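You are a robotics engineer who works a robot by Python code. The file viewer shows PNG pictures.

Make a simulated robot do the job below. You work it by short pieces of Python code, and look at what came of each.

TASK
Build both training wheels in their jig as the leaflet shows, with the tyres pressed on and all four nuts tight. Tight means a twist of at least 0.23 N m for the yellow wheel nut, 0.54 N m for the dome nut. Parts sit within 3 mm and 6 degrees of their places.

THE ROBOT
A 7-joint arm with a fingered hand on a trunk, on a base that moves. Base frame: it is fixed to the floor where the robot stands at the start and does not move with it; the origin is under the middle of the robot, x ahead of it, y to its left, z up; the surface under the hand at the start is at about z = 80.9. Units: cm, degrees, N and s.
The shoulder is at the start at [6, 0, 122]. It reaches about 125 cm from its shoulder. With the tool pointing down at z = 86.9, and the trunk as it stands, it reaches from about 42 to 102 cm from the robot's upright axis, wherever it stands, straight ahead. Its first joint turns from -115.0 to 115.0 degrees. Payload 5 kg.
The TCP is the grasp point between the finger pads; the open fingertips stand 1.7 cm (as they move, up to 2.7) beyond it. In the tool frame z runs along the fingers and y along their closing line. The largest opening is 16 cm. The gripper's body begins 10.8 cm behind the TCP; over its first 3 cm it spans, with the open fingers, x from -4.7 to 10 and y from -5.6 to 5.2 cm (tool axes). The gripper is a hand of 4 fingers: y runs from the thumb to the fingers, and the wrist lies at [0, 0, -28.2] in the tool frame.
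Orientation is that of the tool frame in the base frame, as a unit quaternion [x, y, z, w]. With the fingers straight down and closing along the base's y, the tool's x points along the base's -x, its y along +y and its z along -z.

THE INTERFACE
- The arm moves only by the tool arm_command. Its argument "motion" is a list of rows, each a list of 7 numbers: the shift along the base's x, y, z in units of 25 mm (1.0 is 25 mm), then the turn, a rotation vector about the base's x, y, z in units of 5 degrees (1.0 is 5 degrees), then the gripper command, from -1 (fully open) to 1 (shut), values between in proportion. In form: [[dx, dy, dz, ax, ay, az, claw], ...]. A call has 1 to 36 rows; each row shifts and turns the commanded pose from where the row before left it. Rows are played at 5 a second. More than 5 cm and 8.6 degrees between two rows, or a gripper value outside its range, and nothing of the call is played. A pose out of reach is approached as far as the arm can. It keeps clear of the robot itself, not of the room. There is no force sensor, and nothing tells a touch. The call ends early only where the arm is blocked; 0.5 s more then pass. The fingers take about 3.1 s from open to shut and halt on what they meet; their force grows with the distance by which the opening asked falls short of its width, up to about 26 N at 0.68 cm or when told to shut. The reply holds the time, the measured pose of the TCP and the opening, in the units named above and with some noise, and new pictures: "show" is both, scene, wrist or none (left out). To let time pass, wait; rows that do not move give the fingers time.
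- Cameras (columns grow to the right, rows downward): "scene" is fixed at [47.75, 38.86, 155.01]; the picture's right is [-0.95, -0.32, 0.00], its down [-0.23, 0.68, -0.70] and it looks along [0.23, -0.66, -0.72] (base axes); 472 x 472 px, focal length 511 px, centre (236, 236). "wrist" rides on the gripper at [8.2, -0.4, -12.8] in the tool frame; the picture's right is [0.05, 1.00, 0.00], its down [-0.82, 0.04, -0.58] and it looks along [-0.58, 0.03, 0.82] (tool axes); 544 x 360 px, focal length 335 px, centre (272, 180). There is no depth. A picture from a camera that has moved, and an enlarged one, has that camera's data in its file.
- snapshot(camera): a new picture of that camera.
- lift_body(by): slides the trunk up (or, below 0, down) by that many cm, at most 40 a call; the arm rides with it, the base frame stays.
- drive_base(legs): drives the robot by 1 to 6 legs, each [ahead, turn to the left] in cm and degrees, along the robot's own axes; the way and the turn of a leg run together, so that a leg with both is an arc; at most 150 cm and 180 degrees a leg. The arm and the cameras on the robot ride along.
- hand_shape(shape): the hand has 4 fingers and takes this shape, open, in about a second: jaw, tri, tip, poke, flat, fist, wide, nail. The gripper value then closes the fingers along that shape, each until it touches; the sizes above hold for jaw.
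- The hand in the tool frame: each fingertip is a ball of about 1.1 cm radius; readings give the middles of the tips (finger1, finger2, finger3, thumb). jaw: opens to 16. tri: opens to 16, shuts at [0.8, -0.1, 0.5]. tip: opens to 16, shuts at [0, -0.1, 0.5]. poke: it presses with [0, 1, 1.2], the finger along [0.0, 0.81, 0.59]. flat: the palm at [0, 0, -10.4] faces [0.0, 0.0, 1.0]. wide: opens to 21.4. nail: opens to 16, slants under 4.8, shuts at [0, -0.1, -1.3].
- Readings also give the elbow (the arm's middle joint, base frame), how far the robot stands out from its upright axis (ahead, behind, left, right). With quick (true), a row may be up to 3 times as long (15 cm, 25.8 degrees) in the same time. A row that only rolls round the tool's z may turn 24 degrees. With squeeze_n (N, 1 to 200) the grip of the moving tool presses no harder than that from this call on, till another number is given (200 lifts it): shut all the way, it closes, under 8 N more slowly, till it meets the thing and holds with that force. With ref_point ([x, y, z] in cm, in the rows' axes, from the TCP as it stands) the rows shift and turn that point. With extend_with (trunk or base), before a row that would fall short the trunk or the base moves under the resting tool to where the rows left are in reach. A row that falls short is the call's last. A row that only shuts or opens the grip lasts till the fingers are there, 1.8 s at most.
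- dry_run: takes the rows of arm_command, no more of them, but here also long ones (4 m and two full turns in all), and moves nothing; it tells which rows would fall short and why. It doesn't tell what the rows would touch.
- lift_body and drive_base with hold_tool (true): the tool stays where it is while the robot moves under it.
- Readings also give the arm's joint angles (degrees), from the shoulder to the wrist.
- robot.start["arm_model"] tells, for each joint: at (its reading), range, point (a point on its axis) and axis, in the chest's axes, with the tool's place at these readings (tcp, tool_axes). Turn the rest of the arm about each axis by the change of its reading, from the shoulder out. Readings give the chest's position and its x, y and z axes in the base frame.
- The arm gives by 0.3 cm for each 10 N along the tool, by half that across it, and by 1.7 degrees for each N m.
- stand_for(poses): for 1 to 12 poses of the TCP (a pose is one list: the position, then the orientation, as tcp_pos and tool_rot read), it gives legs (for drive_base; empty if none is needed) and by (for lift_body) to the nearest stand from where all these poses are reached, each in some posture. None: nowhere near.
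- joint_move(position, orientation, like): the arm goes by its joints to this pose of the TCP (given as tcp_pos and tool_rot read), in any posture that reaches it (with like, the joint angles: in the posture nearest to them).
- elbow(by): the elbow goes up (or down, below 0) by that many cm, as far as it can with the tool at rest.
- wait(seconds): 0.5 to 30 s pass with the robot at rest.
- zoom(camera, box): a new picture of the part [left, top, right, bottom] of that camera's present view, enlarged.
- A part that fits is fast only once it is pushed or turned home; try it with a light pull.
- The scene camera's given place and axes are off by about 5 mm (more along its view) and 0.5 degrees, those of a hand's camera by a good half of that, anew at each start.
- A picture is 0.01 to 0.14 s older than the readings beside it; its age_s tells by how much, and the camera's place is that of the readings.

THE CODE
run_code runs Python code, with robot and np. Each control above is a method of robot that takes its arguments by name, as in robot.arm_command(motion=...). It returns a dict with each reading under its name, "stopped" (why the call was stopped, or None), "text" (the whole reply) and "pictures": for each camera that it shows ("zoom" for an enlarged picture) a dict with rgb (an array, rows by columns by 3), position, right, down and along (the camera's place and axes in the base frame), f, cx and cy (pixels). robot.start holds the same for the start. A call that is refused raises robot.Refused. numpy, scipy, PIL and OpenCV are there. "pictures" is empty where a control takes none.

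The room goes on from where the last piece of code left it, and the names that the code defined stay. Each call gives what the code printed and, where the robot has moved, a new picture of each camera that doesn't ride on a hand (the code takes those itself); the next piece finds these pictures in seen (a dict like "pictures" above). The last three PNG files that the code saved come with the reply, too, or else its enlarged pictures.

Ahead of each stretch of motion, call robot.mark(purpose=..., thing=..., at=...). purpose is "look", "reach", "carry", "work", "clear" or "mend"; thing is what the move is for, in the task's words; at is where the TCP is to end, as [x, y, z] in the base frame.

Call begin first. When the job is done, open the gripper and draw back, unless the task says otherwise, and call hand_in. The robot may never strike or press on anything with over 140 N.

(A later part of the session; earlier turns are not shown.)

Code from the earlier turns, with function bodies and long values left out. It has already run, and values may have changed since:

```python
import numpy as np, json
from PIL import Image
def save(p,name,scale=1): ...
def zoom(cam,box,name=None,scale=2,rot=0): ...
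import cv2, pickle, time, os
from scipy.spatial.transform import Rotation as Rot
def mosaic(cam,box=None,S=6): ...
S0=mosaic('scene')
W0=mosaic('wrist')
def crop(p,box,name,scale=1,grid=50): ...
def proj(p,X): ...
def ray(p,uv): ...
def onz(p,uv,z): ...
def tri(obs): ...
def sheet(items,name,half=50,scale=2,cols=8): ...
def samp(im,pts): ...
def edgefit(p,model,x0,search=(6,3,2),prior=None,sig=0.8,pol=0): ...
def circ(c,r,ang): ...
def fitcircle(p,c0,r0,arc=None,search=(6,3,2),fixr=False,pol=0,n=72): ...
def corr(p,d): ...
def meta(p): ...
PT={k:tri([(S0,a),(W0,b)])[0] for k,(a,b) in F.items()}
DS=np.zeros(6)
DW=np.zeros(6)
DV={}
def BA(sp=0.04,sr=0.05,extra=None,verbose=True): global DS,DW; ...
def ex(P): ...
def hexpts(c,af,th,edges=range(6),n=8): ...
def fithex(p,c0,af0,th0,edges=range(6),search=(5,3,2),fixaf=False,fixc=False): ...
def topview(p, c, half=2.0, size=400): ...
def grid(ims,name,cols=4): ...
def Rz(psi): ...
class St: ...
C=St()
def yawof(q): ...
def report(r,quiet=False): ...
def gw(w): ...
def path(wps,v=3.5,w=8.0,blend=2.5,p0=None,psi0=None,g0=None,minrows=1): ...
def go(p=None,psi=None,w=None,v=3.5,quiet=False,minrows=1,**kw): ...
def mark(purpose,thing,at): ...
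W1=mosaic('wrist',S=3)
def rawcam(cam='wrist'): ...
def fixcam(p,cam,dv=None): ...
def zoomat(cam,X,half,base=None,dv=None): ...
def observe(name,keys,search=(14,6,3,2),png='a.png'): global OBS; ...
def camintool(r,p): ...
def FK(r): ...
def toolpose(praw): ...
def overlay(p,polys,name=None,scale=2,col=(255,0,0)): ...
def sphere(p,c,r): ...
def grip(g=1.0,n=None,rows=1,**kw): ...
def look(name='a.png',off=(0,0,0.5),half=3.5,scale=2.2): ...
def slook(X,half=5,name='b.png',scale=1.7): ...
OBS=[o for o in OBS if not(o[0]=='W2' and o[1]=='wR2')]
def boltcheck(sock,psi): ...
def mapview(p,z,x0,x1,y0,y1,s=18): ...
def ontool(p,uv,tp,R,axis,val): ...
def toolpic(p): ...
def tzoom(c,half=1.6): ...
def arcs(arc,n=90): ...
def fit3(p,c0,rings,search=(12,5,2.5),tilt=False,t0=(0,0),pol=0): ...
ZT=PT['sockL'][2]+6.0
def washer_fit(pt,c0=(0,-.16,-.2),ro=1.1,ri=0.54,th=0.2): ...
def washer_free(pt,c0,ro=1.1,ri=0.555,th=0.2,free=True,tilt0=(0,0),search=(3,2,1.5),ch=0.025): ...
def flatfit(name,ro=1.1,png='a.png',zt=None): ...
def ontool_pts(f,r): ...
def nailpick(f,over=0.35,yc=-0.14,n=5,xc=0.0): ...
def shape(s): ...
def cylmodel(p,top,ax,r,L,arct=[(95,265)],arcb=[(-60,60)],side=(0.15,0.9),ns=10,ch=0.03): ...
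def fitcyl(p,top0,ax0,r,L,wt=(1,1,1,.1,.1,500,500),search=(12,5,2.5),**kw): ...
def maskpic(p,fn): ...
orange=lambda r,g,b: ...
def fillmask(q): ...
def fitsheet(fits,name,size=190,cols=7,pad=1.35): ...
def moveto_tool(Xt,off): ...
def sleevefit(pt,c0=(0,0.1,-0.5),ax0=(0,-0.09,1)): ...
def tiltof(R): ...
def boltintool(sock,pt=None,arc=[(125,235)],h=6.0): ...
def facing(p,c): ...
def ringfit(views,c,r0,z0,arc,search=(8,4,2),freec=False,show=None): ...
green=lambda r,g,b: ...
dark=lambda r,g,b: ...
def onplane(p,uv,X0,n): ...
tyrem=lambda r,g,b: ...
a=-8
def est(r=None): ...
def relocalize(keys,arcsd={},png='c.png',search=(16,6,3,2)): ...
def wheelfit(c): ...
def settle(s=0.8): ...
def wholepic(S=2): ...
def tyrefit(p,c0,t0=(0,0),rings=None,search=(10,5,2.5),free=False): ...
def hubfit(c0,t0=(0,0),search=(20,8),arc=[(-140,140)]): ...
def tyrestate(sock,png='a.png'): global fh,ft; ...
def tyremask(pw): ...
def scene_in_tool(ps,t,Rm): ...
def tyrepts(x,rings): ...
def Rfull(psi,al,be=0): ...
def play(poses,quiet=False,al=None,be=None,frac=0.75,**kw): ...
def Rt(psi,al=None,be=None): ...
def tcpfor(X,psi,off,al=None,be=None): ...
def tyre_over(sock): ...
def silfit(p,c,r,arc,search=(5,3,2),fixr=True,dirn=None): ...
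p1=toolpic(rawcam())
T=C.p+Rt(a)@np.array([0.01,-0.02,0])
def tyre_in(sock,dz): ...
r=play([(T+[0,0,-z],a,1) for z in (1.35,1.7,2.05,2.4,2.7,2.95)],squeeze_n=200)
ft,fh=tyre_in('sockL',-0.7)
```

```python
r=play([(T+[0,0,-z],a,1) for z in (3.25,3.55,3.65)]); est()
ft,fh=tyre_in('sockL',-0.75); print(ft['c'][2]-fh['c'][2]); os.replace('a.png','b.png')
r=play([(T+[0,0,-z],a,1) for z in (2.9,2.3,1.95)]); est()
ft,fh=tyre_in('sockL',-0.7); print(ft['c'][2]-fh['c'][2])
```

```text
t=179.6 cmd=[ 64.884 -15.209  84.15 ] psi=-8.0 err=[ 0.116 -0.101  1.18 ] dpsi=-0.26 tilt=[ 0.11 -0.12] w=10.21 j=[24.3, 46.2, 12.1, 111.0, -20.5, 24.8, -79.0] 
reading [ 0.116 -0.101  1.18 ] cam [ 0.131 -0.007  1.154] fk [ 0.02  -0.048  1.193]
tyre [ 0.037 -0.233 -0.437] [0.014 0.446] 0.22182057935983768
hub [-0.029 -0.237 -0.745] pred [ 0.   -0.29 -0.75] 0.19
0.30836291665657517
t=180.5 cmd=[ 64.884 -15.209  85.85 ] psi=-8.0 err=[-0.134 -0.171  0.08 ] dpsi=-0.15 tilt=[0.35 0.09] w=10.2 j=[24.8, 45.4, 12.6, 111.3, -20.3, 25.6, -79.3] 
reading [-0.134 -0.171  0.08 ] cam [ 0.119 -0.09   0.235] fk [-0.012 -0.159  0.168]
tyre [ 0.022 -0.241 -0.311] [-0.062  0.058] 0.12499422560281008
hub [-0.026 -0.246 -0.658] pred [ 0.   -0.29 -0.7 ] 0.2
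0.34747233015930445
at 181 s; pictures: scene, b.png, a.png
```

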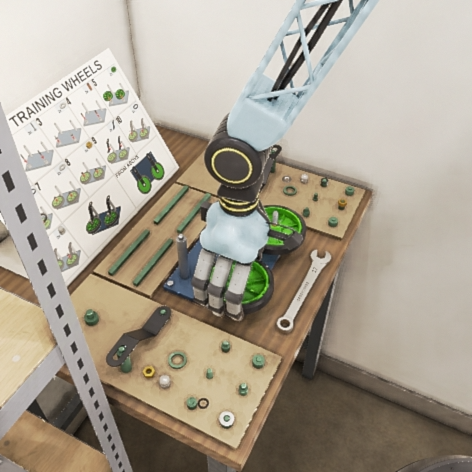

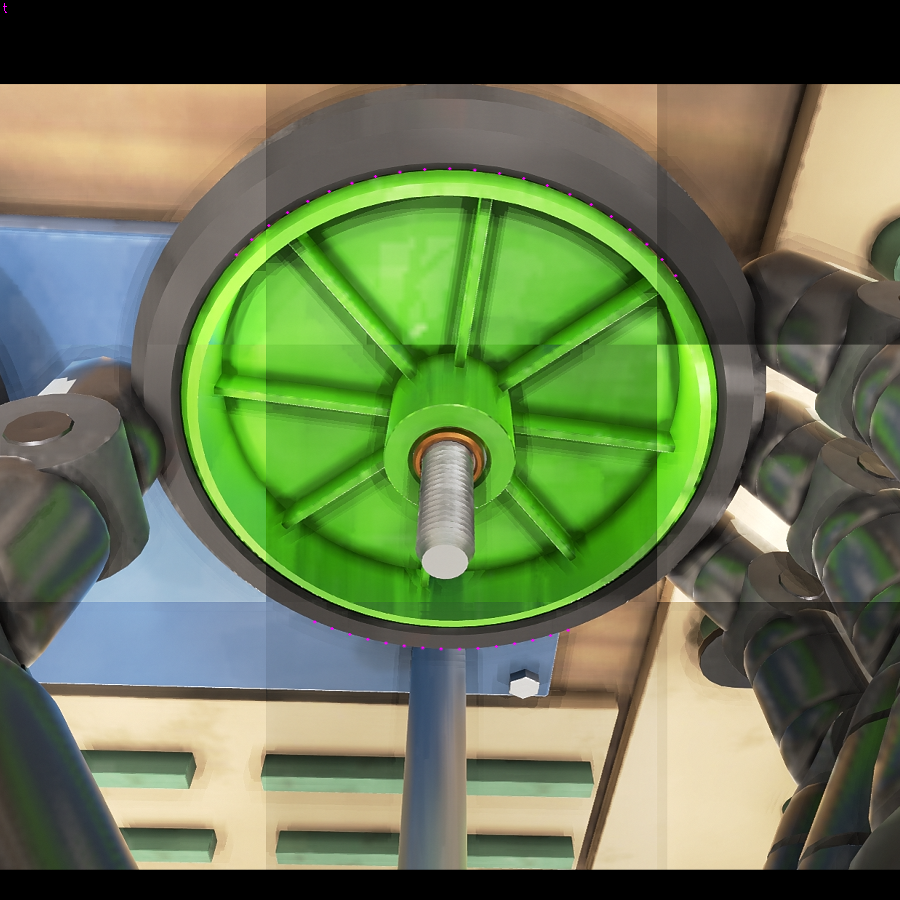

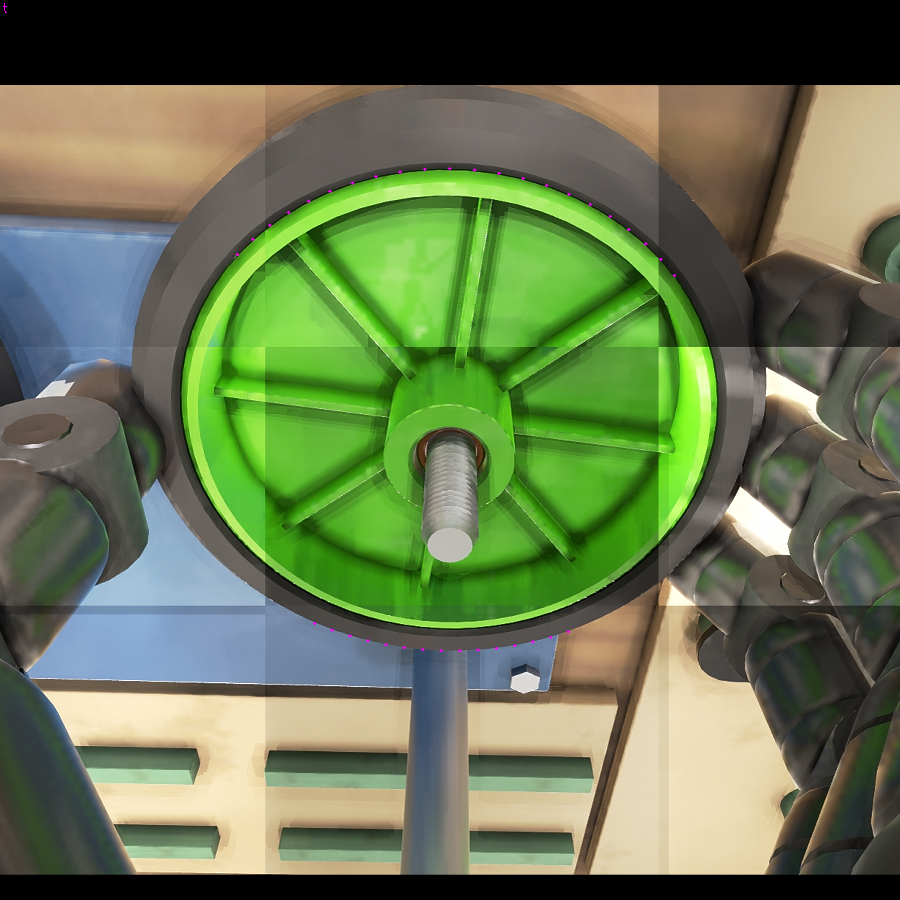

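```python
r=play([(T+[0,0,-z],a,1) for z in (2.35,2.6)],quiet=True)
mark('clear','left wheel with its tyre',C.p+[0,0,10])
r=grip(gw(13.6))
P0=C.p.copy()
r=play(path([(np.r_[P0[:2],92],None,None),(np.r_[61.5,-7,96],-5,None)],v=3),al=0,be=0)
mark('reach','second flat washer for the left axle',np.r_[PT['wL2'][:2],82.3])
shape('nail')
r=go(np.r_[PT['wL2'][:2],92],-5,2.7,minrows=12); r=settle(0.6)
Wm=mosaic('wrist',S=3); save(Wm,'a.png',0.85)
ps=slook((PT['sockL']+PT['sockR'])/2+[0,0,2],16,'b.png',2)
```

```text
t=182.8 cmd=[ 64.884 -15.209  85.2  ] psi=-8.0 err=[-0.044 -0.101  0.12 ] dpsi=-0.15 tilt=[0.35 0.09] w=13.59 j=[24.6, 46.1, 12.3, 111.1, -20.5, 25.1, -79.1] 
  tips [[3.05, 7.85, 0.58], [-0.02, 8.02, 0.64], [-3.05, 7.97, 0.58], [0.01, -8.05, 0.38]]
t=184.7 cmd=[61.5 -7.  96. ] psi=-5.0 err=[-0.1  -0.03  0.07] dpsi=0.07 tilt=[ 0.11 -0.  ] w=13.6 j=[20.6, 32.2, 16.1, 119.5, -16.9, 30.3, -77.3] 
t=188.5 cmd=[59.102  7.366 92.   ] psi=-5.0 err=[-0.012  0.024  0.11 ] dpsi=0.07 tilt=[0.12 0.11] w=3.05 j=[3.4, 34.6, 13.2, 122.9, -18.2, 24.2, -60.9] 
t=189.1 cmd=[59.102  7.366 92.   ] psi=-5.0 err=[-0.022  0.034  0.11 ] dpsi=0.07 tilt=[0.23 0.1 ] w=2.65 j=[3.5, 34.7, 13.3, 122.9, -18.2, 24.1, -61.0] 
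  tips [[2.97, 12.41, -1.5], [-0.04, 2.37, -1.22], [-2.9, 12.42, -1.53], [0.08, -2.56, -1.37]]
at 189 s; pictures: scene, a.png, b.png
```

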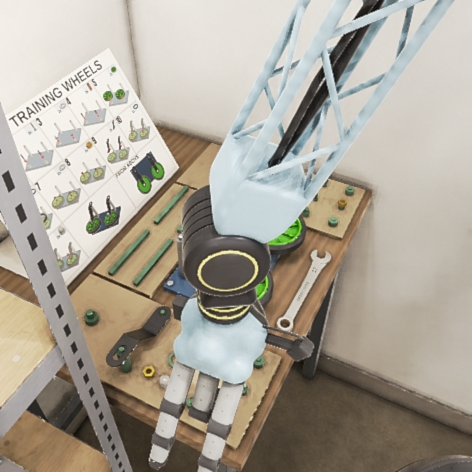

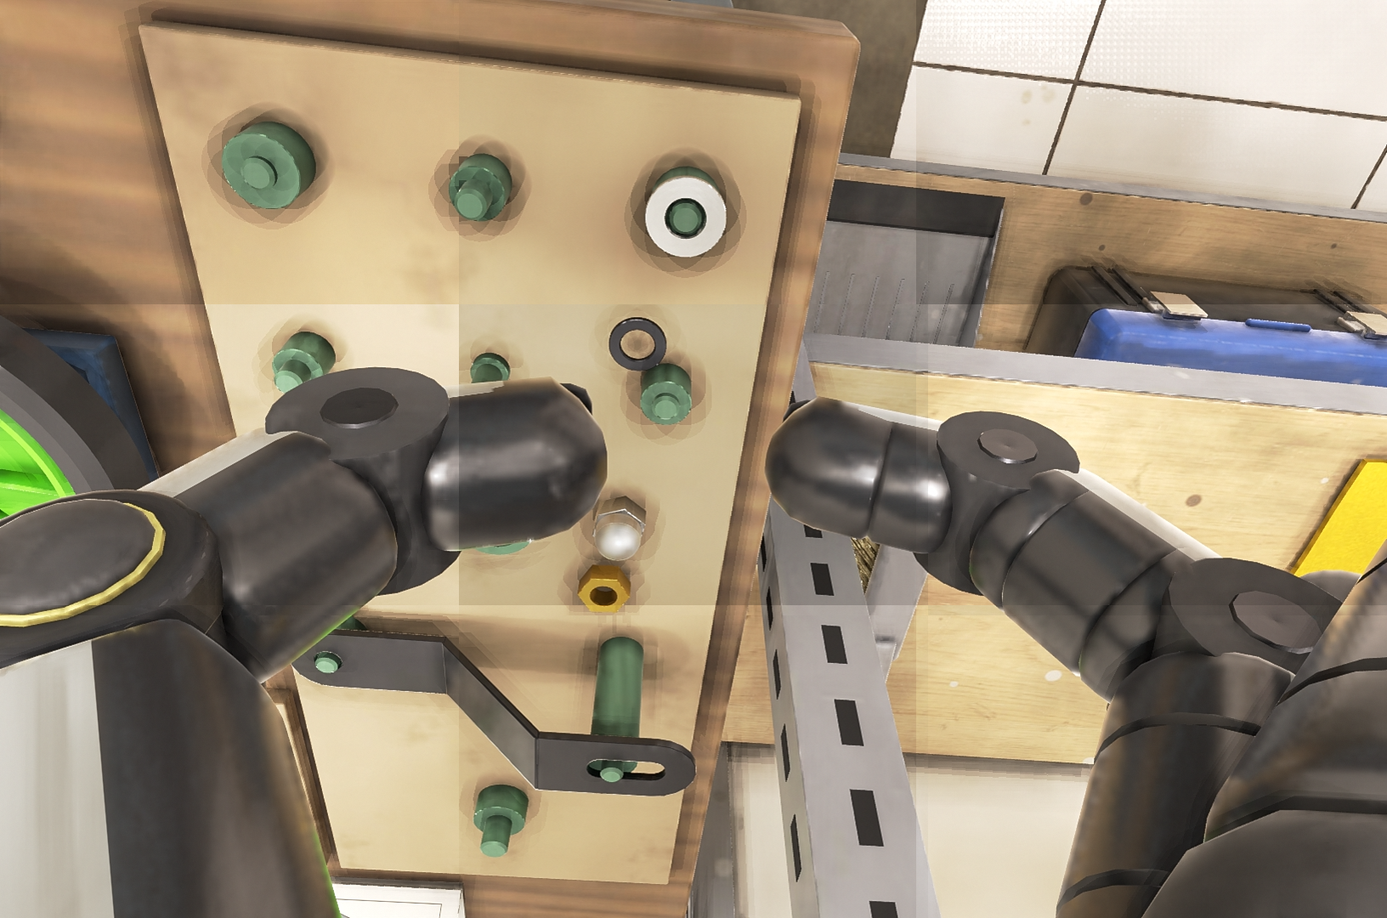

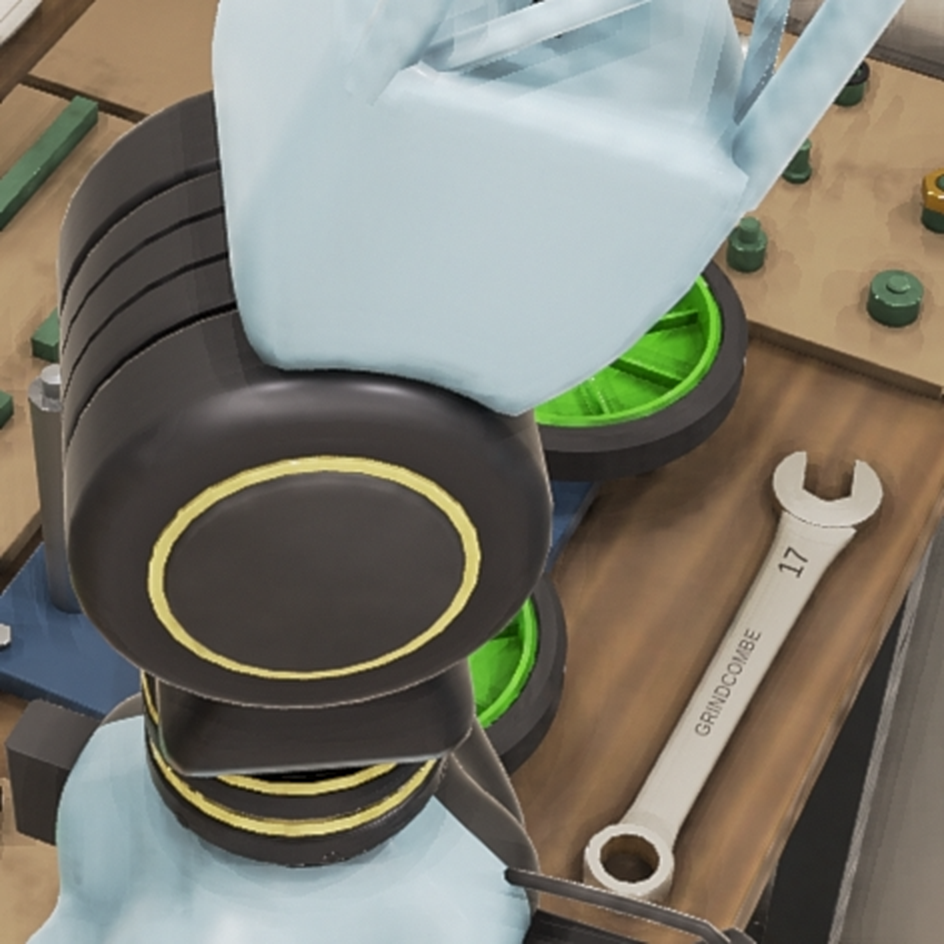

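```python
ff=observe('W6',['wL2','pgL2','pgL3','kL','brLlo'],search=(24,8,3,2),png='b.png')
OBS=[o for o in OBS if not(o[0]=='W6' and o[1]=='kL')]
sd=BA(sp=0.09,sr=0.06,extra=ex,verbose=True)
for k in ['sockL','sockR','wL2','kL','wR2','postL','postR','brLlo','brRlo','brRhi']: print(k,PT[k])
W6=corr(corr(Wm,DV['W6']),DW); SC=corr(S0,DS)
print('peg r',fitcircle(W6,np.r_[PT['pgL2'][:2],82.07],1.05)['r'])
yL=onz(W6,np.array([604,594])/0.85,81.7); dL=onz(W6,np.array([620,521])/0.85,81.7); print(yL,dL)
grid([topview(W6,yL,2,400),topview(W6,dL,2,400),topview(W6,PT['kL'],2.5,400),topview(SC,np.r_[73.6,4.4,81.7],2,400)],'a.png')
print('hi pin',onz(W6,np.array([611,774])/0.85,86.65))
```

```text
wL2 [0.011 0.015] 1.098 0.23
pgL2 [ 0.037 -0.047] 0.424 0.3
pgL3 [0.021 0.001] 0.421 0.18
kL [0.017 0.013] 0.929 0.53
brLlo [ 0.114 -0.021] 0.426 0.23
cost 7.900597804814581 DS [ 0.001  0.095 -0.709  0.25   0.524 -0.214] DW [0.002 0.041 0.119 0.01  0.111 0.174] 
 sd [0.181 0.201 0.221 0.079 0.1   0.103 0.133 0.155 0.219 0.111 0.086 0.089]
S rms 0.24 None []
W0 rms 0.17 [-0.016  0.     0.015 -0.016  0.024 -0.04 ] []
W1 rms 0.18 [ 0.02   0.028 -0.016  0.011 -0.002  0.018] []
W2 rms 0.15 [-0.01   0.019 -0.015 -0.008  0.005  0.006] []
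W4 rms 0.19 [-0.014 -0.026 -0.08   0.013 -0.02   0.028] []
W5 rms 0.18 [ 0.042  0.019  0.064 -0.011  0.014 -0.026] []
W6 rms 0.22 [-0.022 -0.031  0.044  0.014 -0.011  0.029] []
sockL [ 64.947 -15.435  83.04 ]
sockR [ 62.68  -31.295  83.038]
wL2 [59.083  7.362 82.329]
kL [63.511  5.684 81.055]
wR2 [ 65.091 -51.523  81.118]
postL [ 76.043 -17.019  91.981]
postR [ 73.765 -32.873  91.981]
brLlo [75.95  -7.085 82.644]
brRlo [ 70.906 -42.376  82.645]
brRhi [ 69.318 -53.472  86.663]
peg r 0.9854761477829573
[73.542  3.73  81.7  ] [70.044  4.622 81.7  ]
hi pin [77.512  3.997 86.65 ]
at 189 s; pictures: b.png, a.png
```

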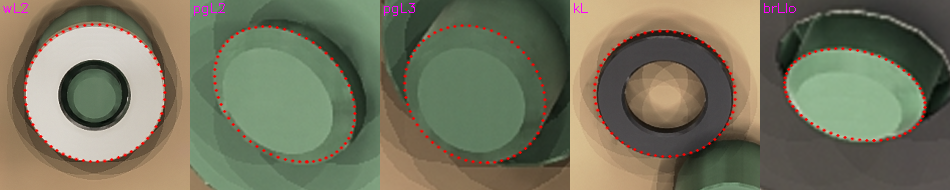

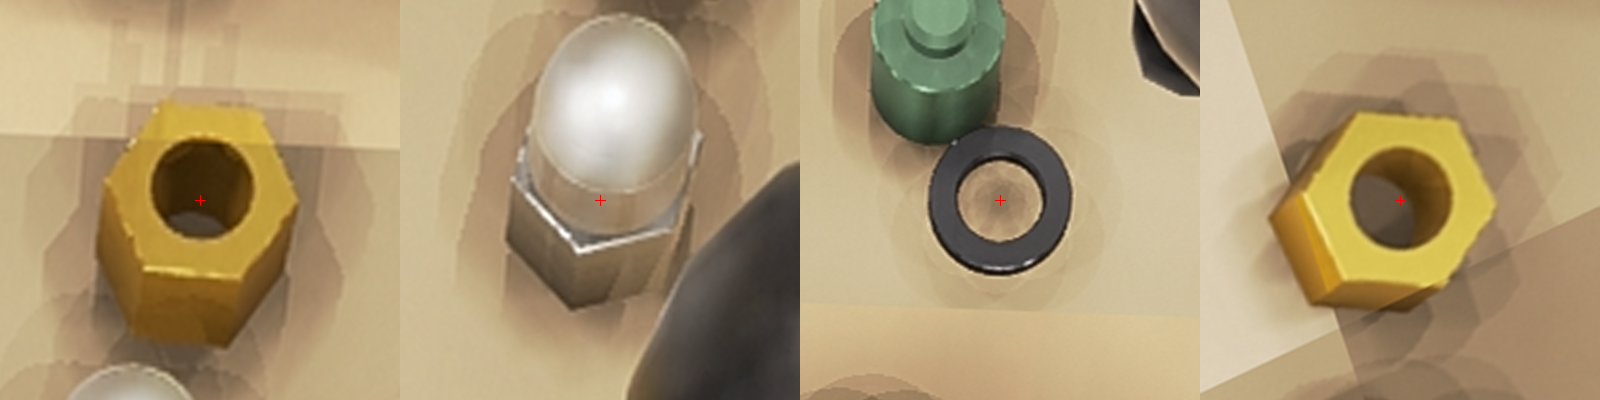

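```python
a=15; T=tcpfor(np.r_[PT['wL2'][:2],83.0],a,[0,-0.12,0])
r=play(path([(T+[0,0,4],a,None),(T,a,None)],v=2.5))
f,c0=flatfit('wL2')
```

```text
t=190.7 cmd=[59.052  7.478 83.   ] psi=15.0 err=[ 0.018 -0.048  0.03 ] dpsi=-0.18 tilt=[0.07 0.36] w=2.65 j=[2.1, 45.0, 11.7, 121.2, -29.0, 16.8, -70.7] 
in tool [ 0.117 -0.16   0.741] pred [ 0.072 -0.167  0.774] 0.02308461742962007
at 191 s; pictures: scene, a.png
```

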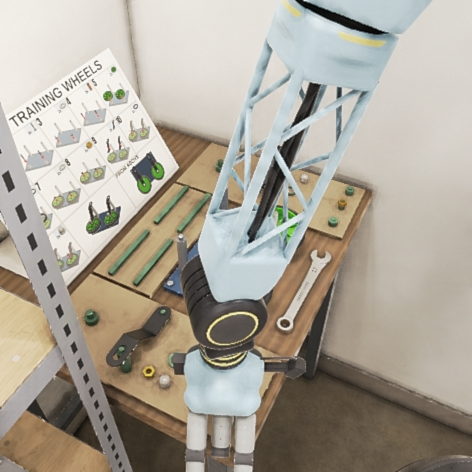

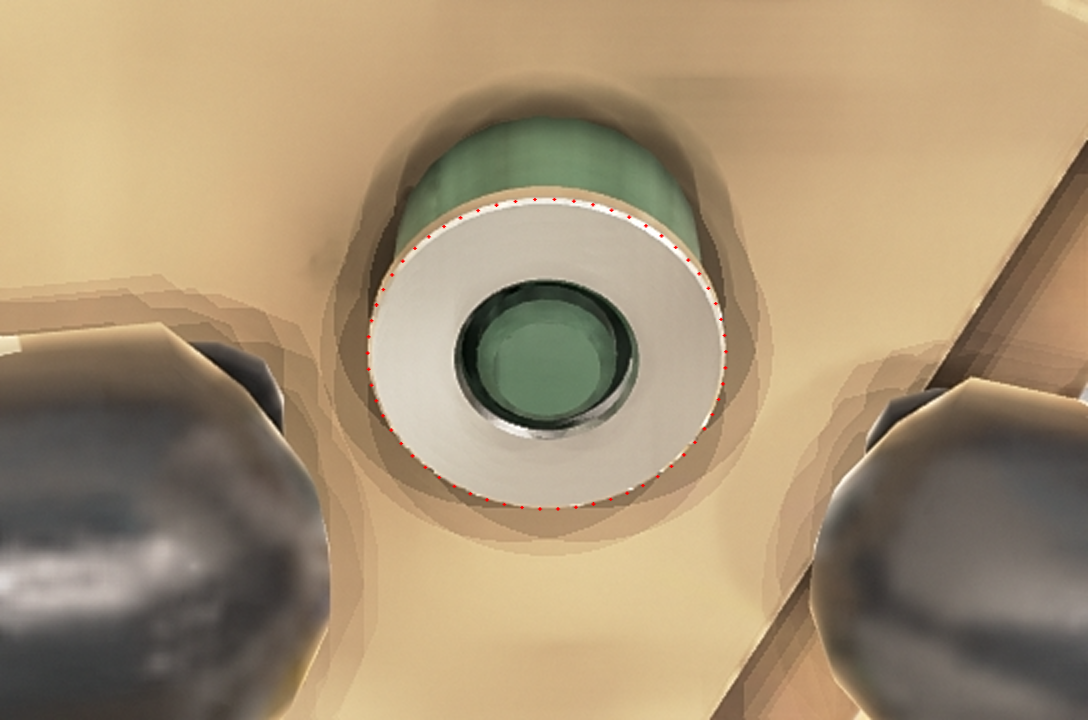

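```python
T=moveto_tool(f['c'],[0.0,-0.14,-0.16])
r=play([(T+[0,0,.35],a,C.g),(T,a,C.g)])
pt=tzoom([0,0,0],2.0); f=fit3(pt,[0,-.14,-.15],[(1.1,0.02,[(100,260),(-50,50)])],search=(10,4,2)); print(f['c'],f['rms'])
assert -0.3<f['c'][2]<0.03 and abs(f['c'][0])<0.2
r=grip(1.0,5); r=settle(0.5)
pt=tzoom([0,0,0],2.0); save(pt,'b.png',1.6)
mark('carry','second washer onto the left bolt',np.r_[PT['sockL'][:2],86.6])
T=C.p.copy()
r=play([(T+[0,0,z],a,1) for z in (.4,1.0,1.8,2.8)]); print(r['fingertips'])
pt=tzoom([0,0,0],2.0); fw2=washer_free(pt,[0.0,-.16,-.3],ri=.543,free=False,search=(12,4,2)); print(fw2['x'],fw2['rms']); fitsheet([('a',fw2)],'a.png',800,pad=1.3)
```

```text
t=191.4 cmd=[58.944  7.428 82.099] psi=15.0 err=[ 0.006 -0.048  0.021] dpsi=-0.18 tilt=[0.07 0.36] w=2.65 j=[1.5, 45.8, 11.0, 121.1, -29.4, 15.8, -70.3] 
[ 0.015 -0.162 -0.146] 0.028689728229811504
t=193.1 cmd=[58.944  7.428 82.099] psi=15.0 err=[-0.014 -0.088  0.051] dpsi=-0.18 tilt=[0.07 0.36] w=0.0 j=[1.5, 45.8, 10.9, 121.2, -29.4, 15.8, -70.3] 
  tips [[2.96, 12.3, -1.31], [-0.02, 0.66, -1.27], [-2.95, 12.25, -1.33], [-0.08, -1.24, -1.43]]
t=193.6 cmd=[58.944  7.428 82.099] psi=15.0 err=[-0.004 -0.068  0.031] dpsi=-0.18 tilt=[0.07 0.36] w=0.0 j=[1.5, 45.8, 10.9, 121.1, -29.4, 15.8, -70.3] 
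  tips [[3.06, 10.97, -0.26], [0.04, 0.68, -1.31], [-2.98, 11.03, -0.41], [0.01, -1.34, -1.53]]
t=194.9 cmd=[58.944  7.428 84.899] psi=15.0 err=[-0.124 -0.058  0.171] dpsi=-0.18 tilt=[0.07 0.36] w=0.0 j=[3.3, 42.7, 13.1, 122.0, -28.5, 18.5, -71.2] 
[[2.95, 9.93, 0.26], [0.04, 0.68, -1.31], [-2.91, 9.98, 0.18], [0.01, -1.34, -1.53]]
[ -0.507  -0.259   0.596   0.543   0.2     1.47  -13.894] 0.5700631263422713
at 195 s; pictures: scene, b.png, a.png
```

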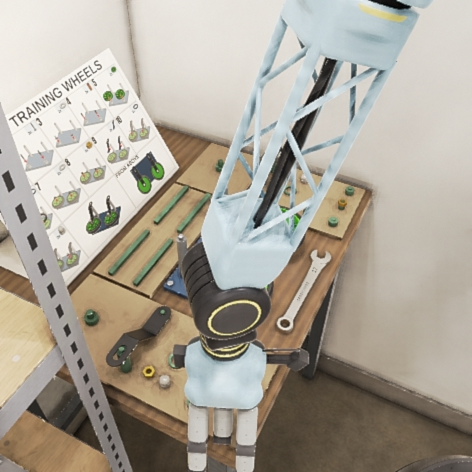

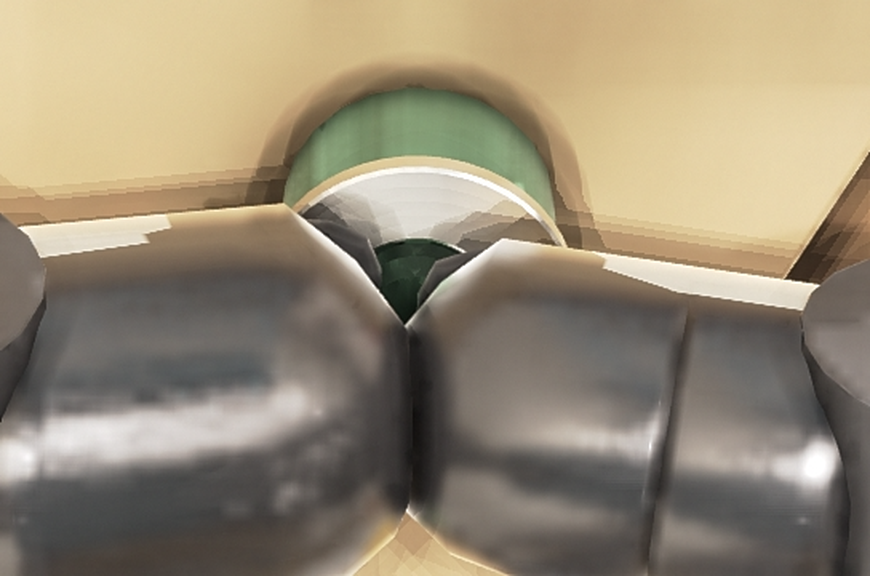

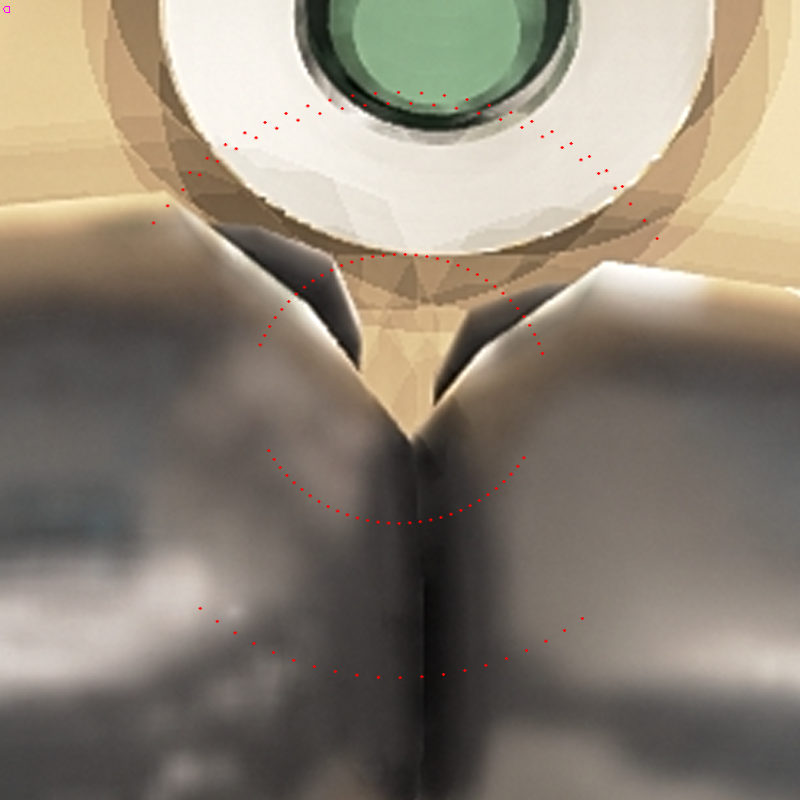

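```python
mark('mend','second flat washer for the left axle',T+[0,0,-.23])
T2=T+[0,0,-.23]
r=play([(C.p.copy(),a,gw(2.7)),(T2+[0,0,1.4],a,gw(2.7)),(T2+[0,0,.4],a,gw(2.7)),(T2,a,gw(2.7))]); print(r['fingertips'])
pt=tzoom([0,0,0],2.0); f=fit3(pt,[0,-.14,-.36],[(1.1,0.02,[(110,250),(-50,50)])],search=(10,4,2)); print(f['c'],f['rms']); save(pt,'b.png',1.6)
assert -0.5<f['c'][2]<-0.27 and abs(f['c'][0])<0.2
r=grip(1.0,5); r=settle(0.5)
pt=tzoom([0,0,0],2.0); save(pt,'a.png',1.8)
```

```text
t=197.0 cmd=[58.944  7.428 81.869] psi=15.0 err=[-0.084  0.002  0.091] dpsi=-0.18 tilt=[0.07 0.36] w=2.75 j=[1.5, 46.1, 10.9, 121.0, -29.6, 15.7, -70.0] 
[[3.04, 12.51, -1.52], [0.03, 2.4, -1.24], [-3.07, 11.84, -0.89], [-0.07, -2.71, -1.47]]
[ 0.068 -0.184 -0.422] 0.06213368797892277
t=198.5 cmd=[58.944  7.428 81.869] psi=15.0 err=[-0.094 -0.018  0.101] dpsi=-0.18 tilt=[0.07 0.36] w=1.09 j=[1.5, 46.1, 10.9, 121.0, -29.7, 15.7, -70.0] 
  tips [[2.96, 11.37, -0.54], [0.1, 1.52, -1.23], [-2.92, 11.24, -0.45], [0.04, -2.02, -1.42]]
t=199.0 cmd=[58.944  7.428 81.869] psi=15.0 err=[-0.094 -0.018  0.111] dpsi=-0.18 tilt=[0.07 0.36] w=1.06 j=[1.5, 46.1, 10.9, 121.0, -29.7, 15.7, -70.0] 
  tips [[3.02, 10.25, 0.13], [0.1, 1.52, -1.23], [-2.97, 10.76, -0.23], [0.04, -2.02, -1.42]]
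at 199 s; pictures: scene, b.png, a.png
```

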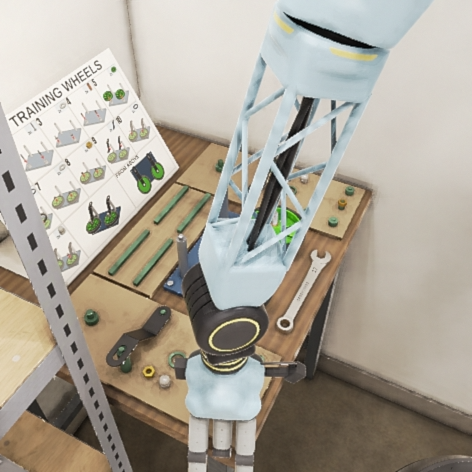

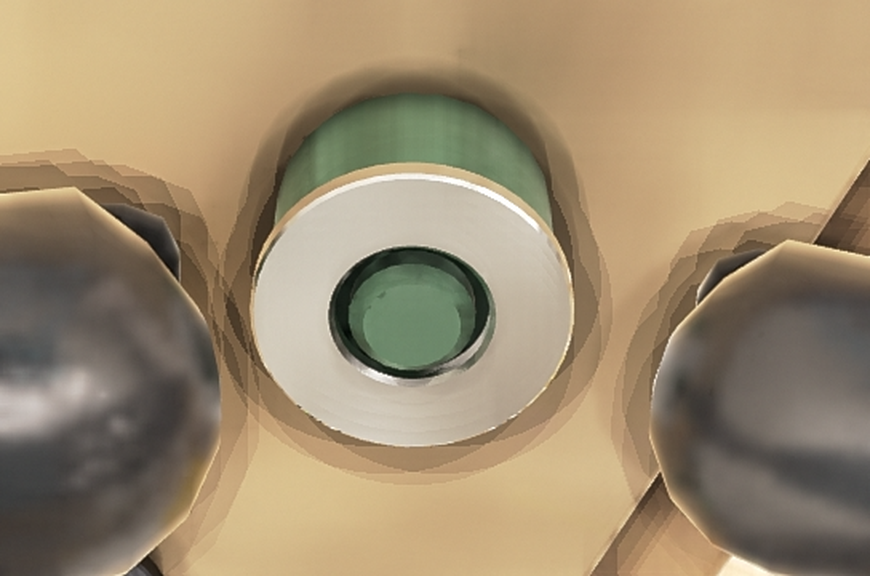

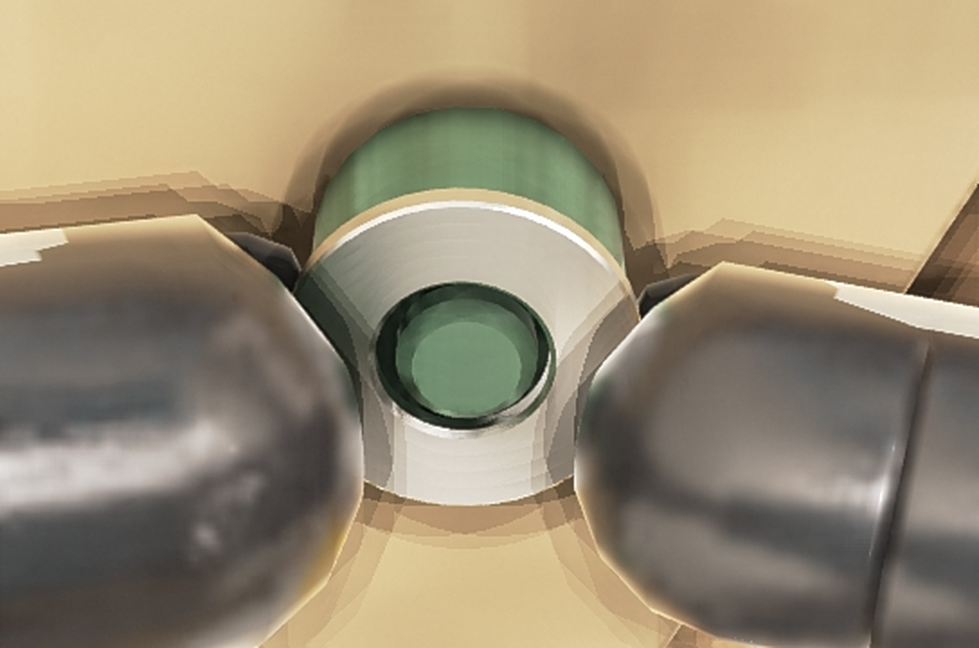

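```python
mark('carry','second washer onto the left bolt',np.r_[PT['sockL'][:2],86.6])
T=C.p.copy()
r=play([(T+[0,0,z],a,1) for z in (.15,.35,.7,1.3,2.1,3.0)]); print(r['fingertips'])
pt=tzoom([0,0,0],2.0); fw2=washer_free(pt,[0.05,-.16,-.4],ri=.543,free=False,search=(12,4,2)); print(fw2['x'],fw2['rms']); fitsheet([('a',fw2)],'a.png',800,pad=1.3)
```

```text
t=200.6 cmd=[58.944  7.428 84.869] psi=15.0 err=[0.036 0.082 0.101] dpsi=-0.18 tilt=[-0.03  0.23] w=1.06 j=[3.3, 42.8, 13.1, 121.9, -28.8, 18.4, -70.9] 
[[2.97, 10.06, 0.24], [0.1, 1.52, -1.23], [-2.98, 9.96, 0.21], [0.04, -2.02, -1.42]]
[-0.484 -0.175  0.373  0.59   0.2    0.253 -6.746] 0.4273728612629763
at 201 s; pictures: scene, a.png
```

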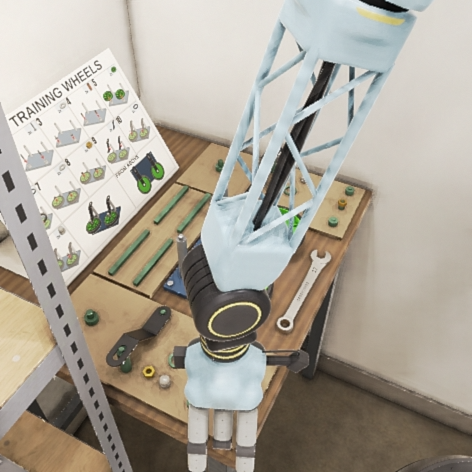

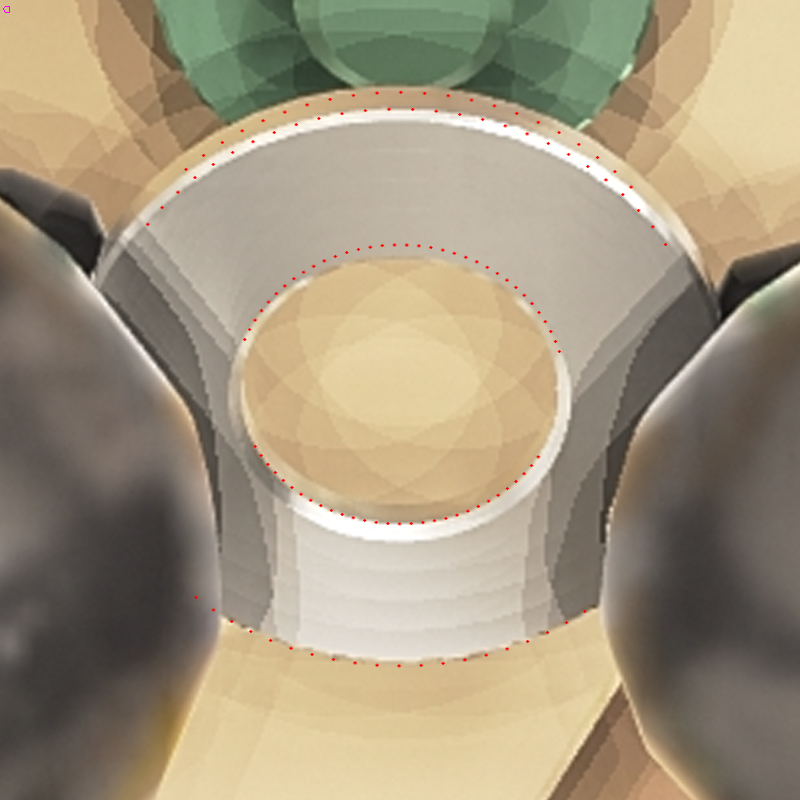

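```python
def washer_fix(pt,c0,ro=1.1,ri=0.543,th=0.2,search=(4,2.5,1.5),ch=0.025,zw=3):
    rings=[(ro,ch,[(145,215)]),(ro,ch,[(-55,55)]),(ro,th-ch,[(-45,45)]),(ri,ch,[(-70,70)]),(ri,th-ch,[(120,240)])]
    def model(x):
        Rm=Rot.from_rotvec(np.radians([x[3],x[4],0])).as_matrix()
        return np.vstack([circ([0,0,dz],r,arcs(arc)) for r,dz,arc in rings])@Rm.T+x[:3],np.vstack([circ([0,0,dz],r,arcs(arc)+.01) for r,dz,arc in rings])@Rm.T+x[:3]
    x0=np.r_[c0,0,0]; x,rms,e=edgefit(pt,model,x0,search,prior=lambda x:(x-x0)*[1,1,zw*10,.5,.5])
    print('washer',x,round(rms,2)); return dict(c=x[:3],x=x,rms=rms,uv=proj(pt,x[:3])[0],poly=proj(pt,model(x)[0]),p=pt)
fw2=washer_fix(pt,[0.06,-.17,-.42])
a=8; T=tcpfor(np.r_[PT['sockL'][:2],ZT+0.75],a,fw2['c']); P0=C.p.copy()
r=play(path([(np.r_[P0[:2],T[2]+1.7],None,None),(T+[0,0,1.7],a,None),(T,a,None)],v=2.6,blend=2.5))
def overbolt(sock,c0,**kw):
    pt=tzoom([0,0,0.3],2.0); fw=washer_fix(pt,c0,**kw)
    base=rawcam(); tp,R=toolpose(base); fh=hubfit(R.T@(PT[sock]+[0,0,3.1]-tp),search=(14,6),arc=[(-110,110)],t0=tiltof(R))
    cb=fh['c']+2.9*(R.T@[0,0,1]); fb=fitcircle(pt,cb,0.38,arc=[(125,235)],search=(10,4,2),fixr=True); print('bolt top',cb,'seen',fb['c'],round(fb['rms'],2))
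    fitsheet([('a',fw),('b',fh),('c',fb)],'a.png',450,pad=1.15); return fw,fh,fb
fw2,fh,fb=overbolt('sockL',fw2['c'])
```

```text
washer [ 0.023 -0.186 -0.41   0.127  0.387] 0.18
t=203.9 cmd=[ 64.944 -15.248  89.376] psi=8.0 err=[-0.064 -0.232  0.104] dpsi=0.02 tilt=[-0.11 -0.01] w=1.06 j=[28.6, 42.6, 17.6, 111.8, -25.0, 29.3, -91.4] 
washer [ 0.018 -0.185 -0.411  0.446  0.318] 0.19
hub [ 0.12  -0.143  3.33 ] pred [ 0.033 -0.09   3.4  ] 0.06
bolt top [ 0.12  -0.151  0.43 ] seen [ 0.137 -0.15   0.43 ] 0.18
at 204 s; pictures: scene, a.png
```

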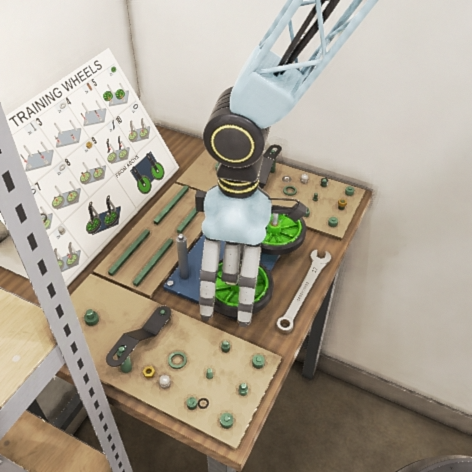

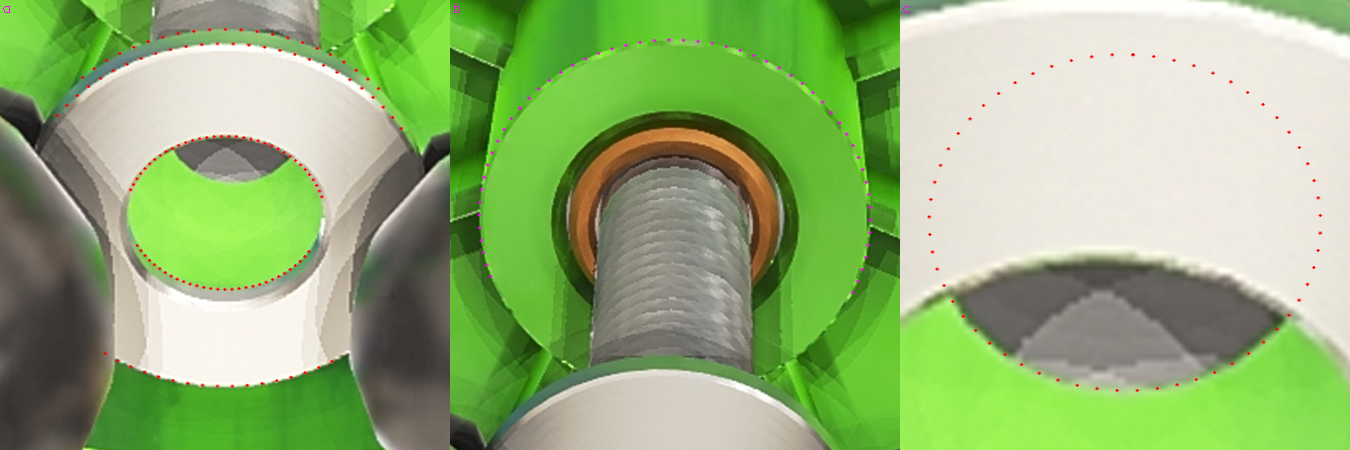

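```python
T=C.p+Rt(a)@np.array([0.10,0.035,0])
r=play([(T+[0,0,-z],a,1) for z in (.2,.45,.7,.95,1.25)])
pt=tzoom([0,0,0],2.0); save(pt,'b.png',1.5); f=washer_fix(pt,fw2['c'])
assert abs(f['c'][2]-fw2['c'][2])<0.1 and np.abs(f['x'][3:]).max()<3
r=play([(T+[0,0,-z],a,1) for z in (1.8,2.5,3.0,3.22)])
mark('clear','second washer on the left bolt',C.p+[0,0,7])
r=grip(gw(2.6))
pt=tzoom([0,0,-.5],2.5); save(pt,'a.png',1.5)
```

```text
t=205.3 cmd=[ 64.84  -15.227  88.126] psi=8.0 err=[ 0.07  -0.003  0.184] dpsi=0.02 tilt=[-0.11 -0.12] w=1.06 j=[27.9, 43.6, 16.8, 111.9, -25.5, 28.0, -90.8] 
washer [ 0.017 -0.18  -0.408  0.354  0.264] 0.17
t=206.4 cmd=[ 64.84  -15.227  86.156] psi=8.0 err=[-0.1   -0.043  0.024] dpsi=0.02 tilt=[-0.11 -0.12] w=1.07 j=[27.1, 45.6, 15.8, 111.5, -26.2, 26.4, -90.1] 
t=208.0 cmd=[ 64.84  -15.227  86.156] psi=8.0 err=[-0.1   -0.043  0.034] dpsi=0.02 tilt=[-0.11 -0.12] w=2.51 j=[27.1, 45.5, 15.8, 111.6, -26.3, 26.4, -90.1] 
  tips [[3.04, 12.46, -1.44], [-0.03, 2.29, -1.08], [-3.03, 12.41, -1.42], [-0.01, -2.55, -1.39]]
at 208 s; pictures: scene, b.png, a.png
```

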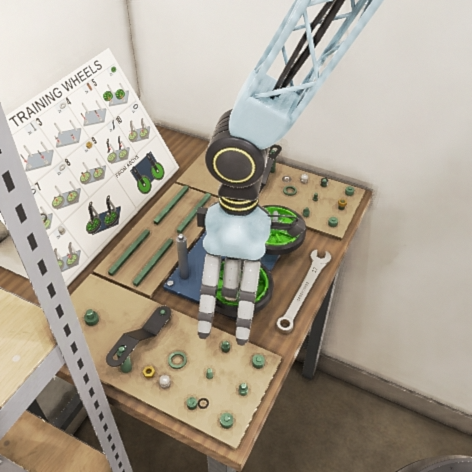

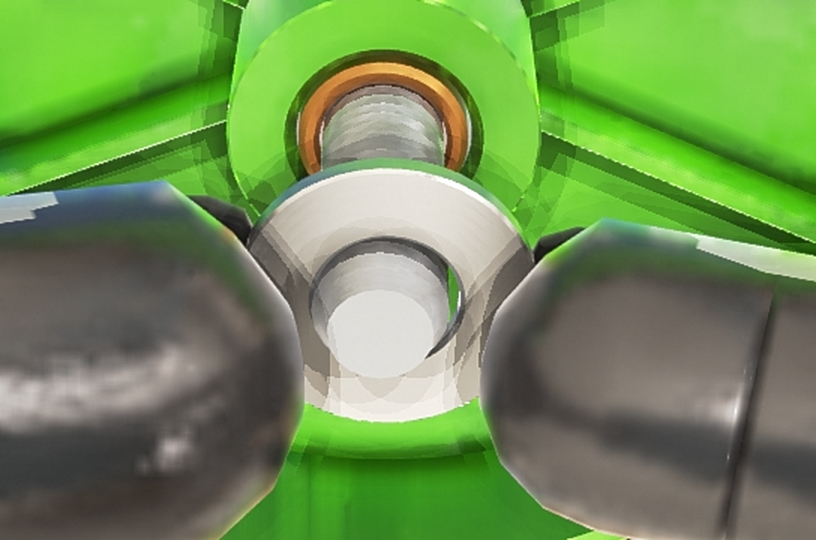

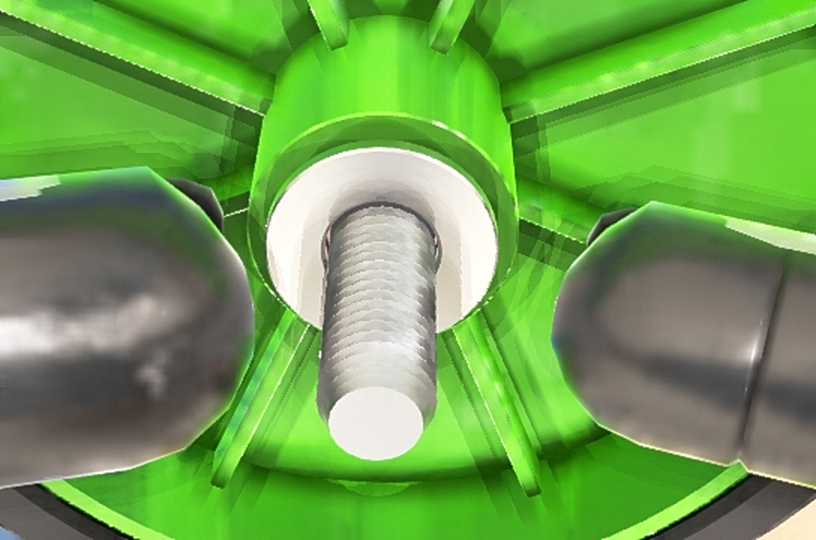

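```python
SC=corr(S0,DS); W1c=corr(corr(W1,DV['W1']),DW); WC=corr(corr(W0,DV['W0']),DW)
a1=crop(S0,[1850,2050,2350,2450],None,1.5,50); a2=crop(S0,[1420,820,2220,1420],None,1.0,50); grid([a1,a2],'a.png')
dR=onz(W1c,(620,128),81.7); print(dR)
grid([topview(W1c,dR,2,400),topview(WC,dR,2,400),topview(SC,dR,2,400)],'b.png')
Image.fromarray(np.vstack([mapview(WC,82.4,66,76,-60,-38,50),mapview(WC,86.4,66,76,-60,-38,50)])).save('c.png')
```

```text
[ 60.991 -52.18   81.7  ]
at 208 s; pictures: a.png, b.png, c.png
```

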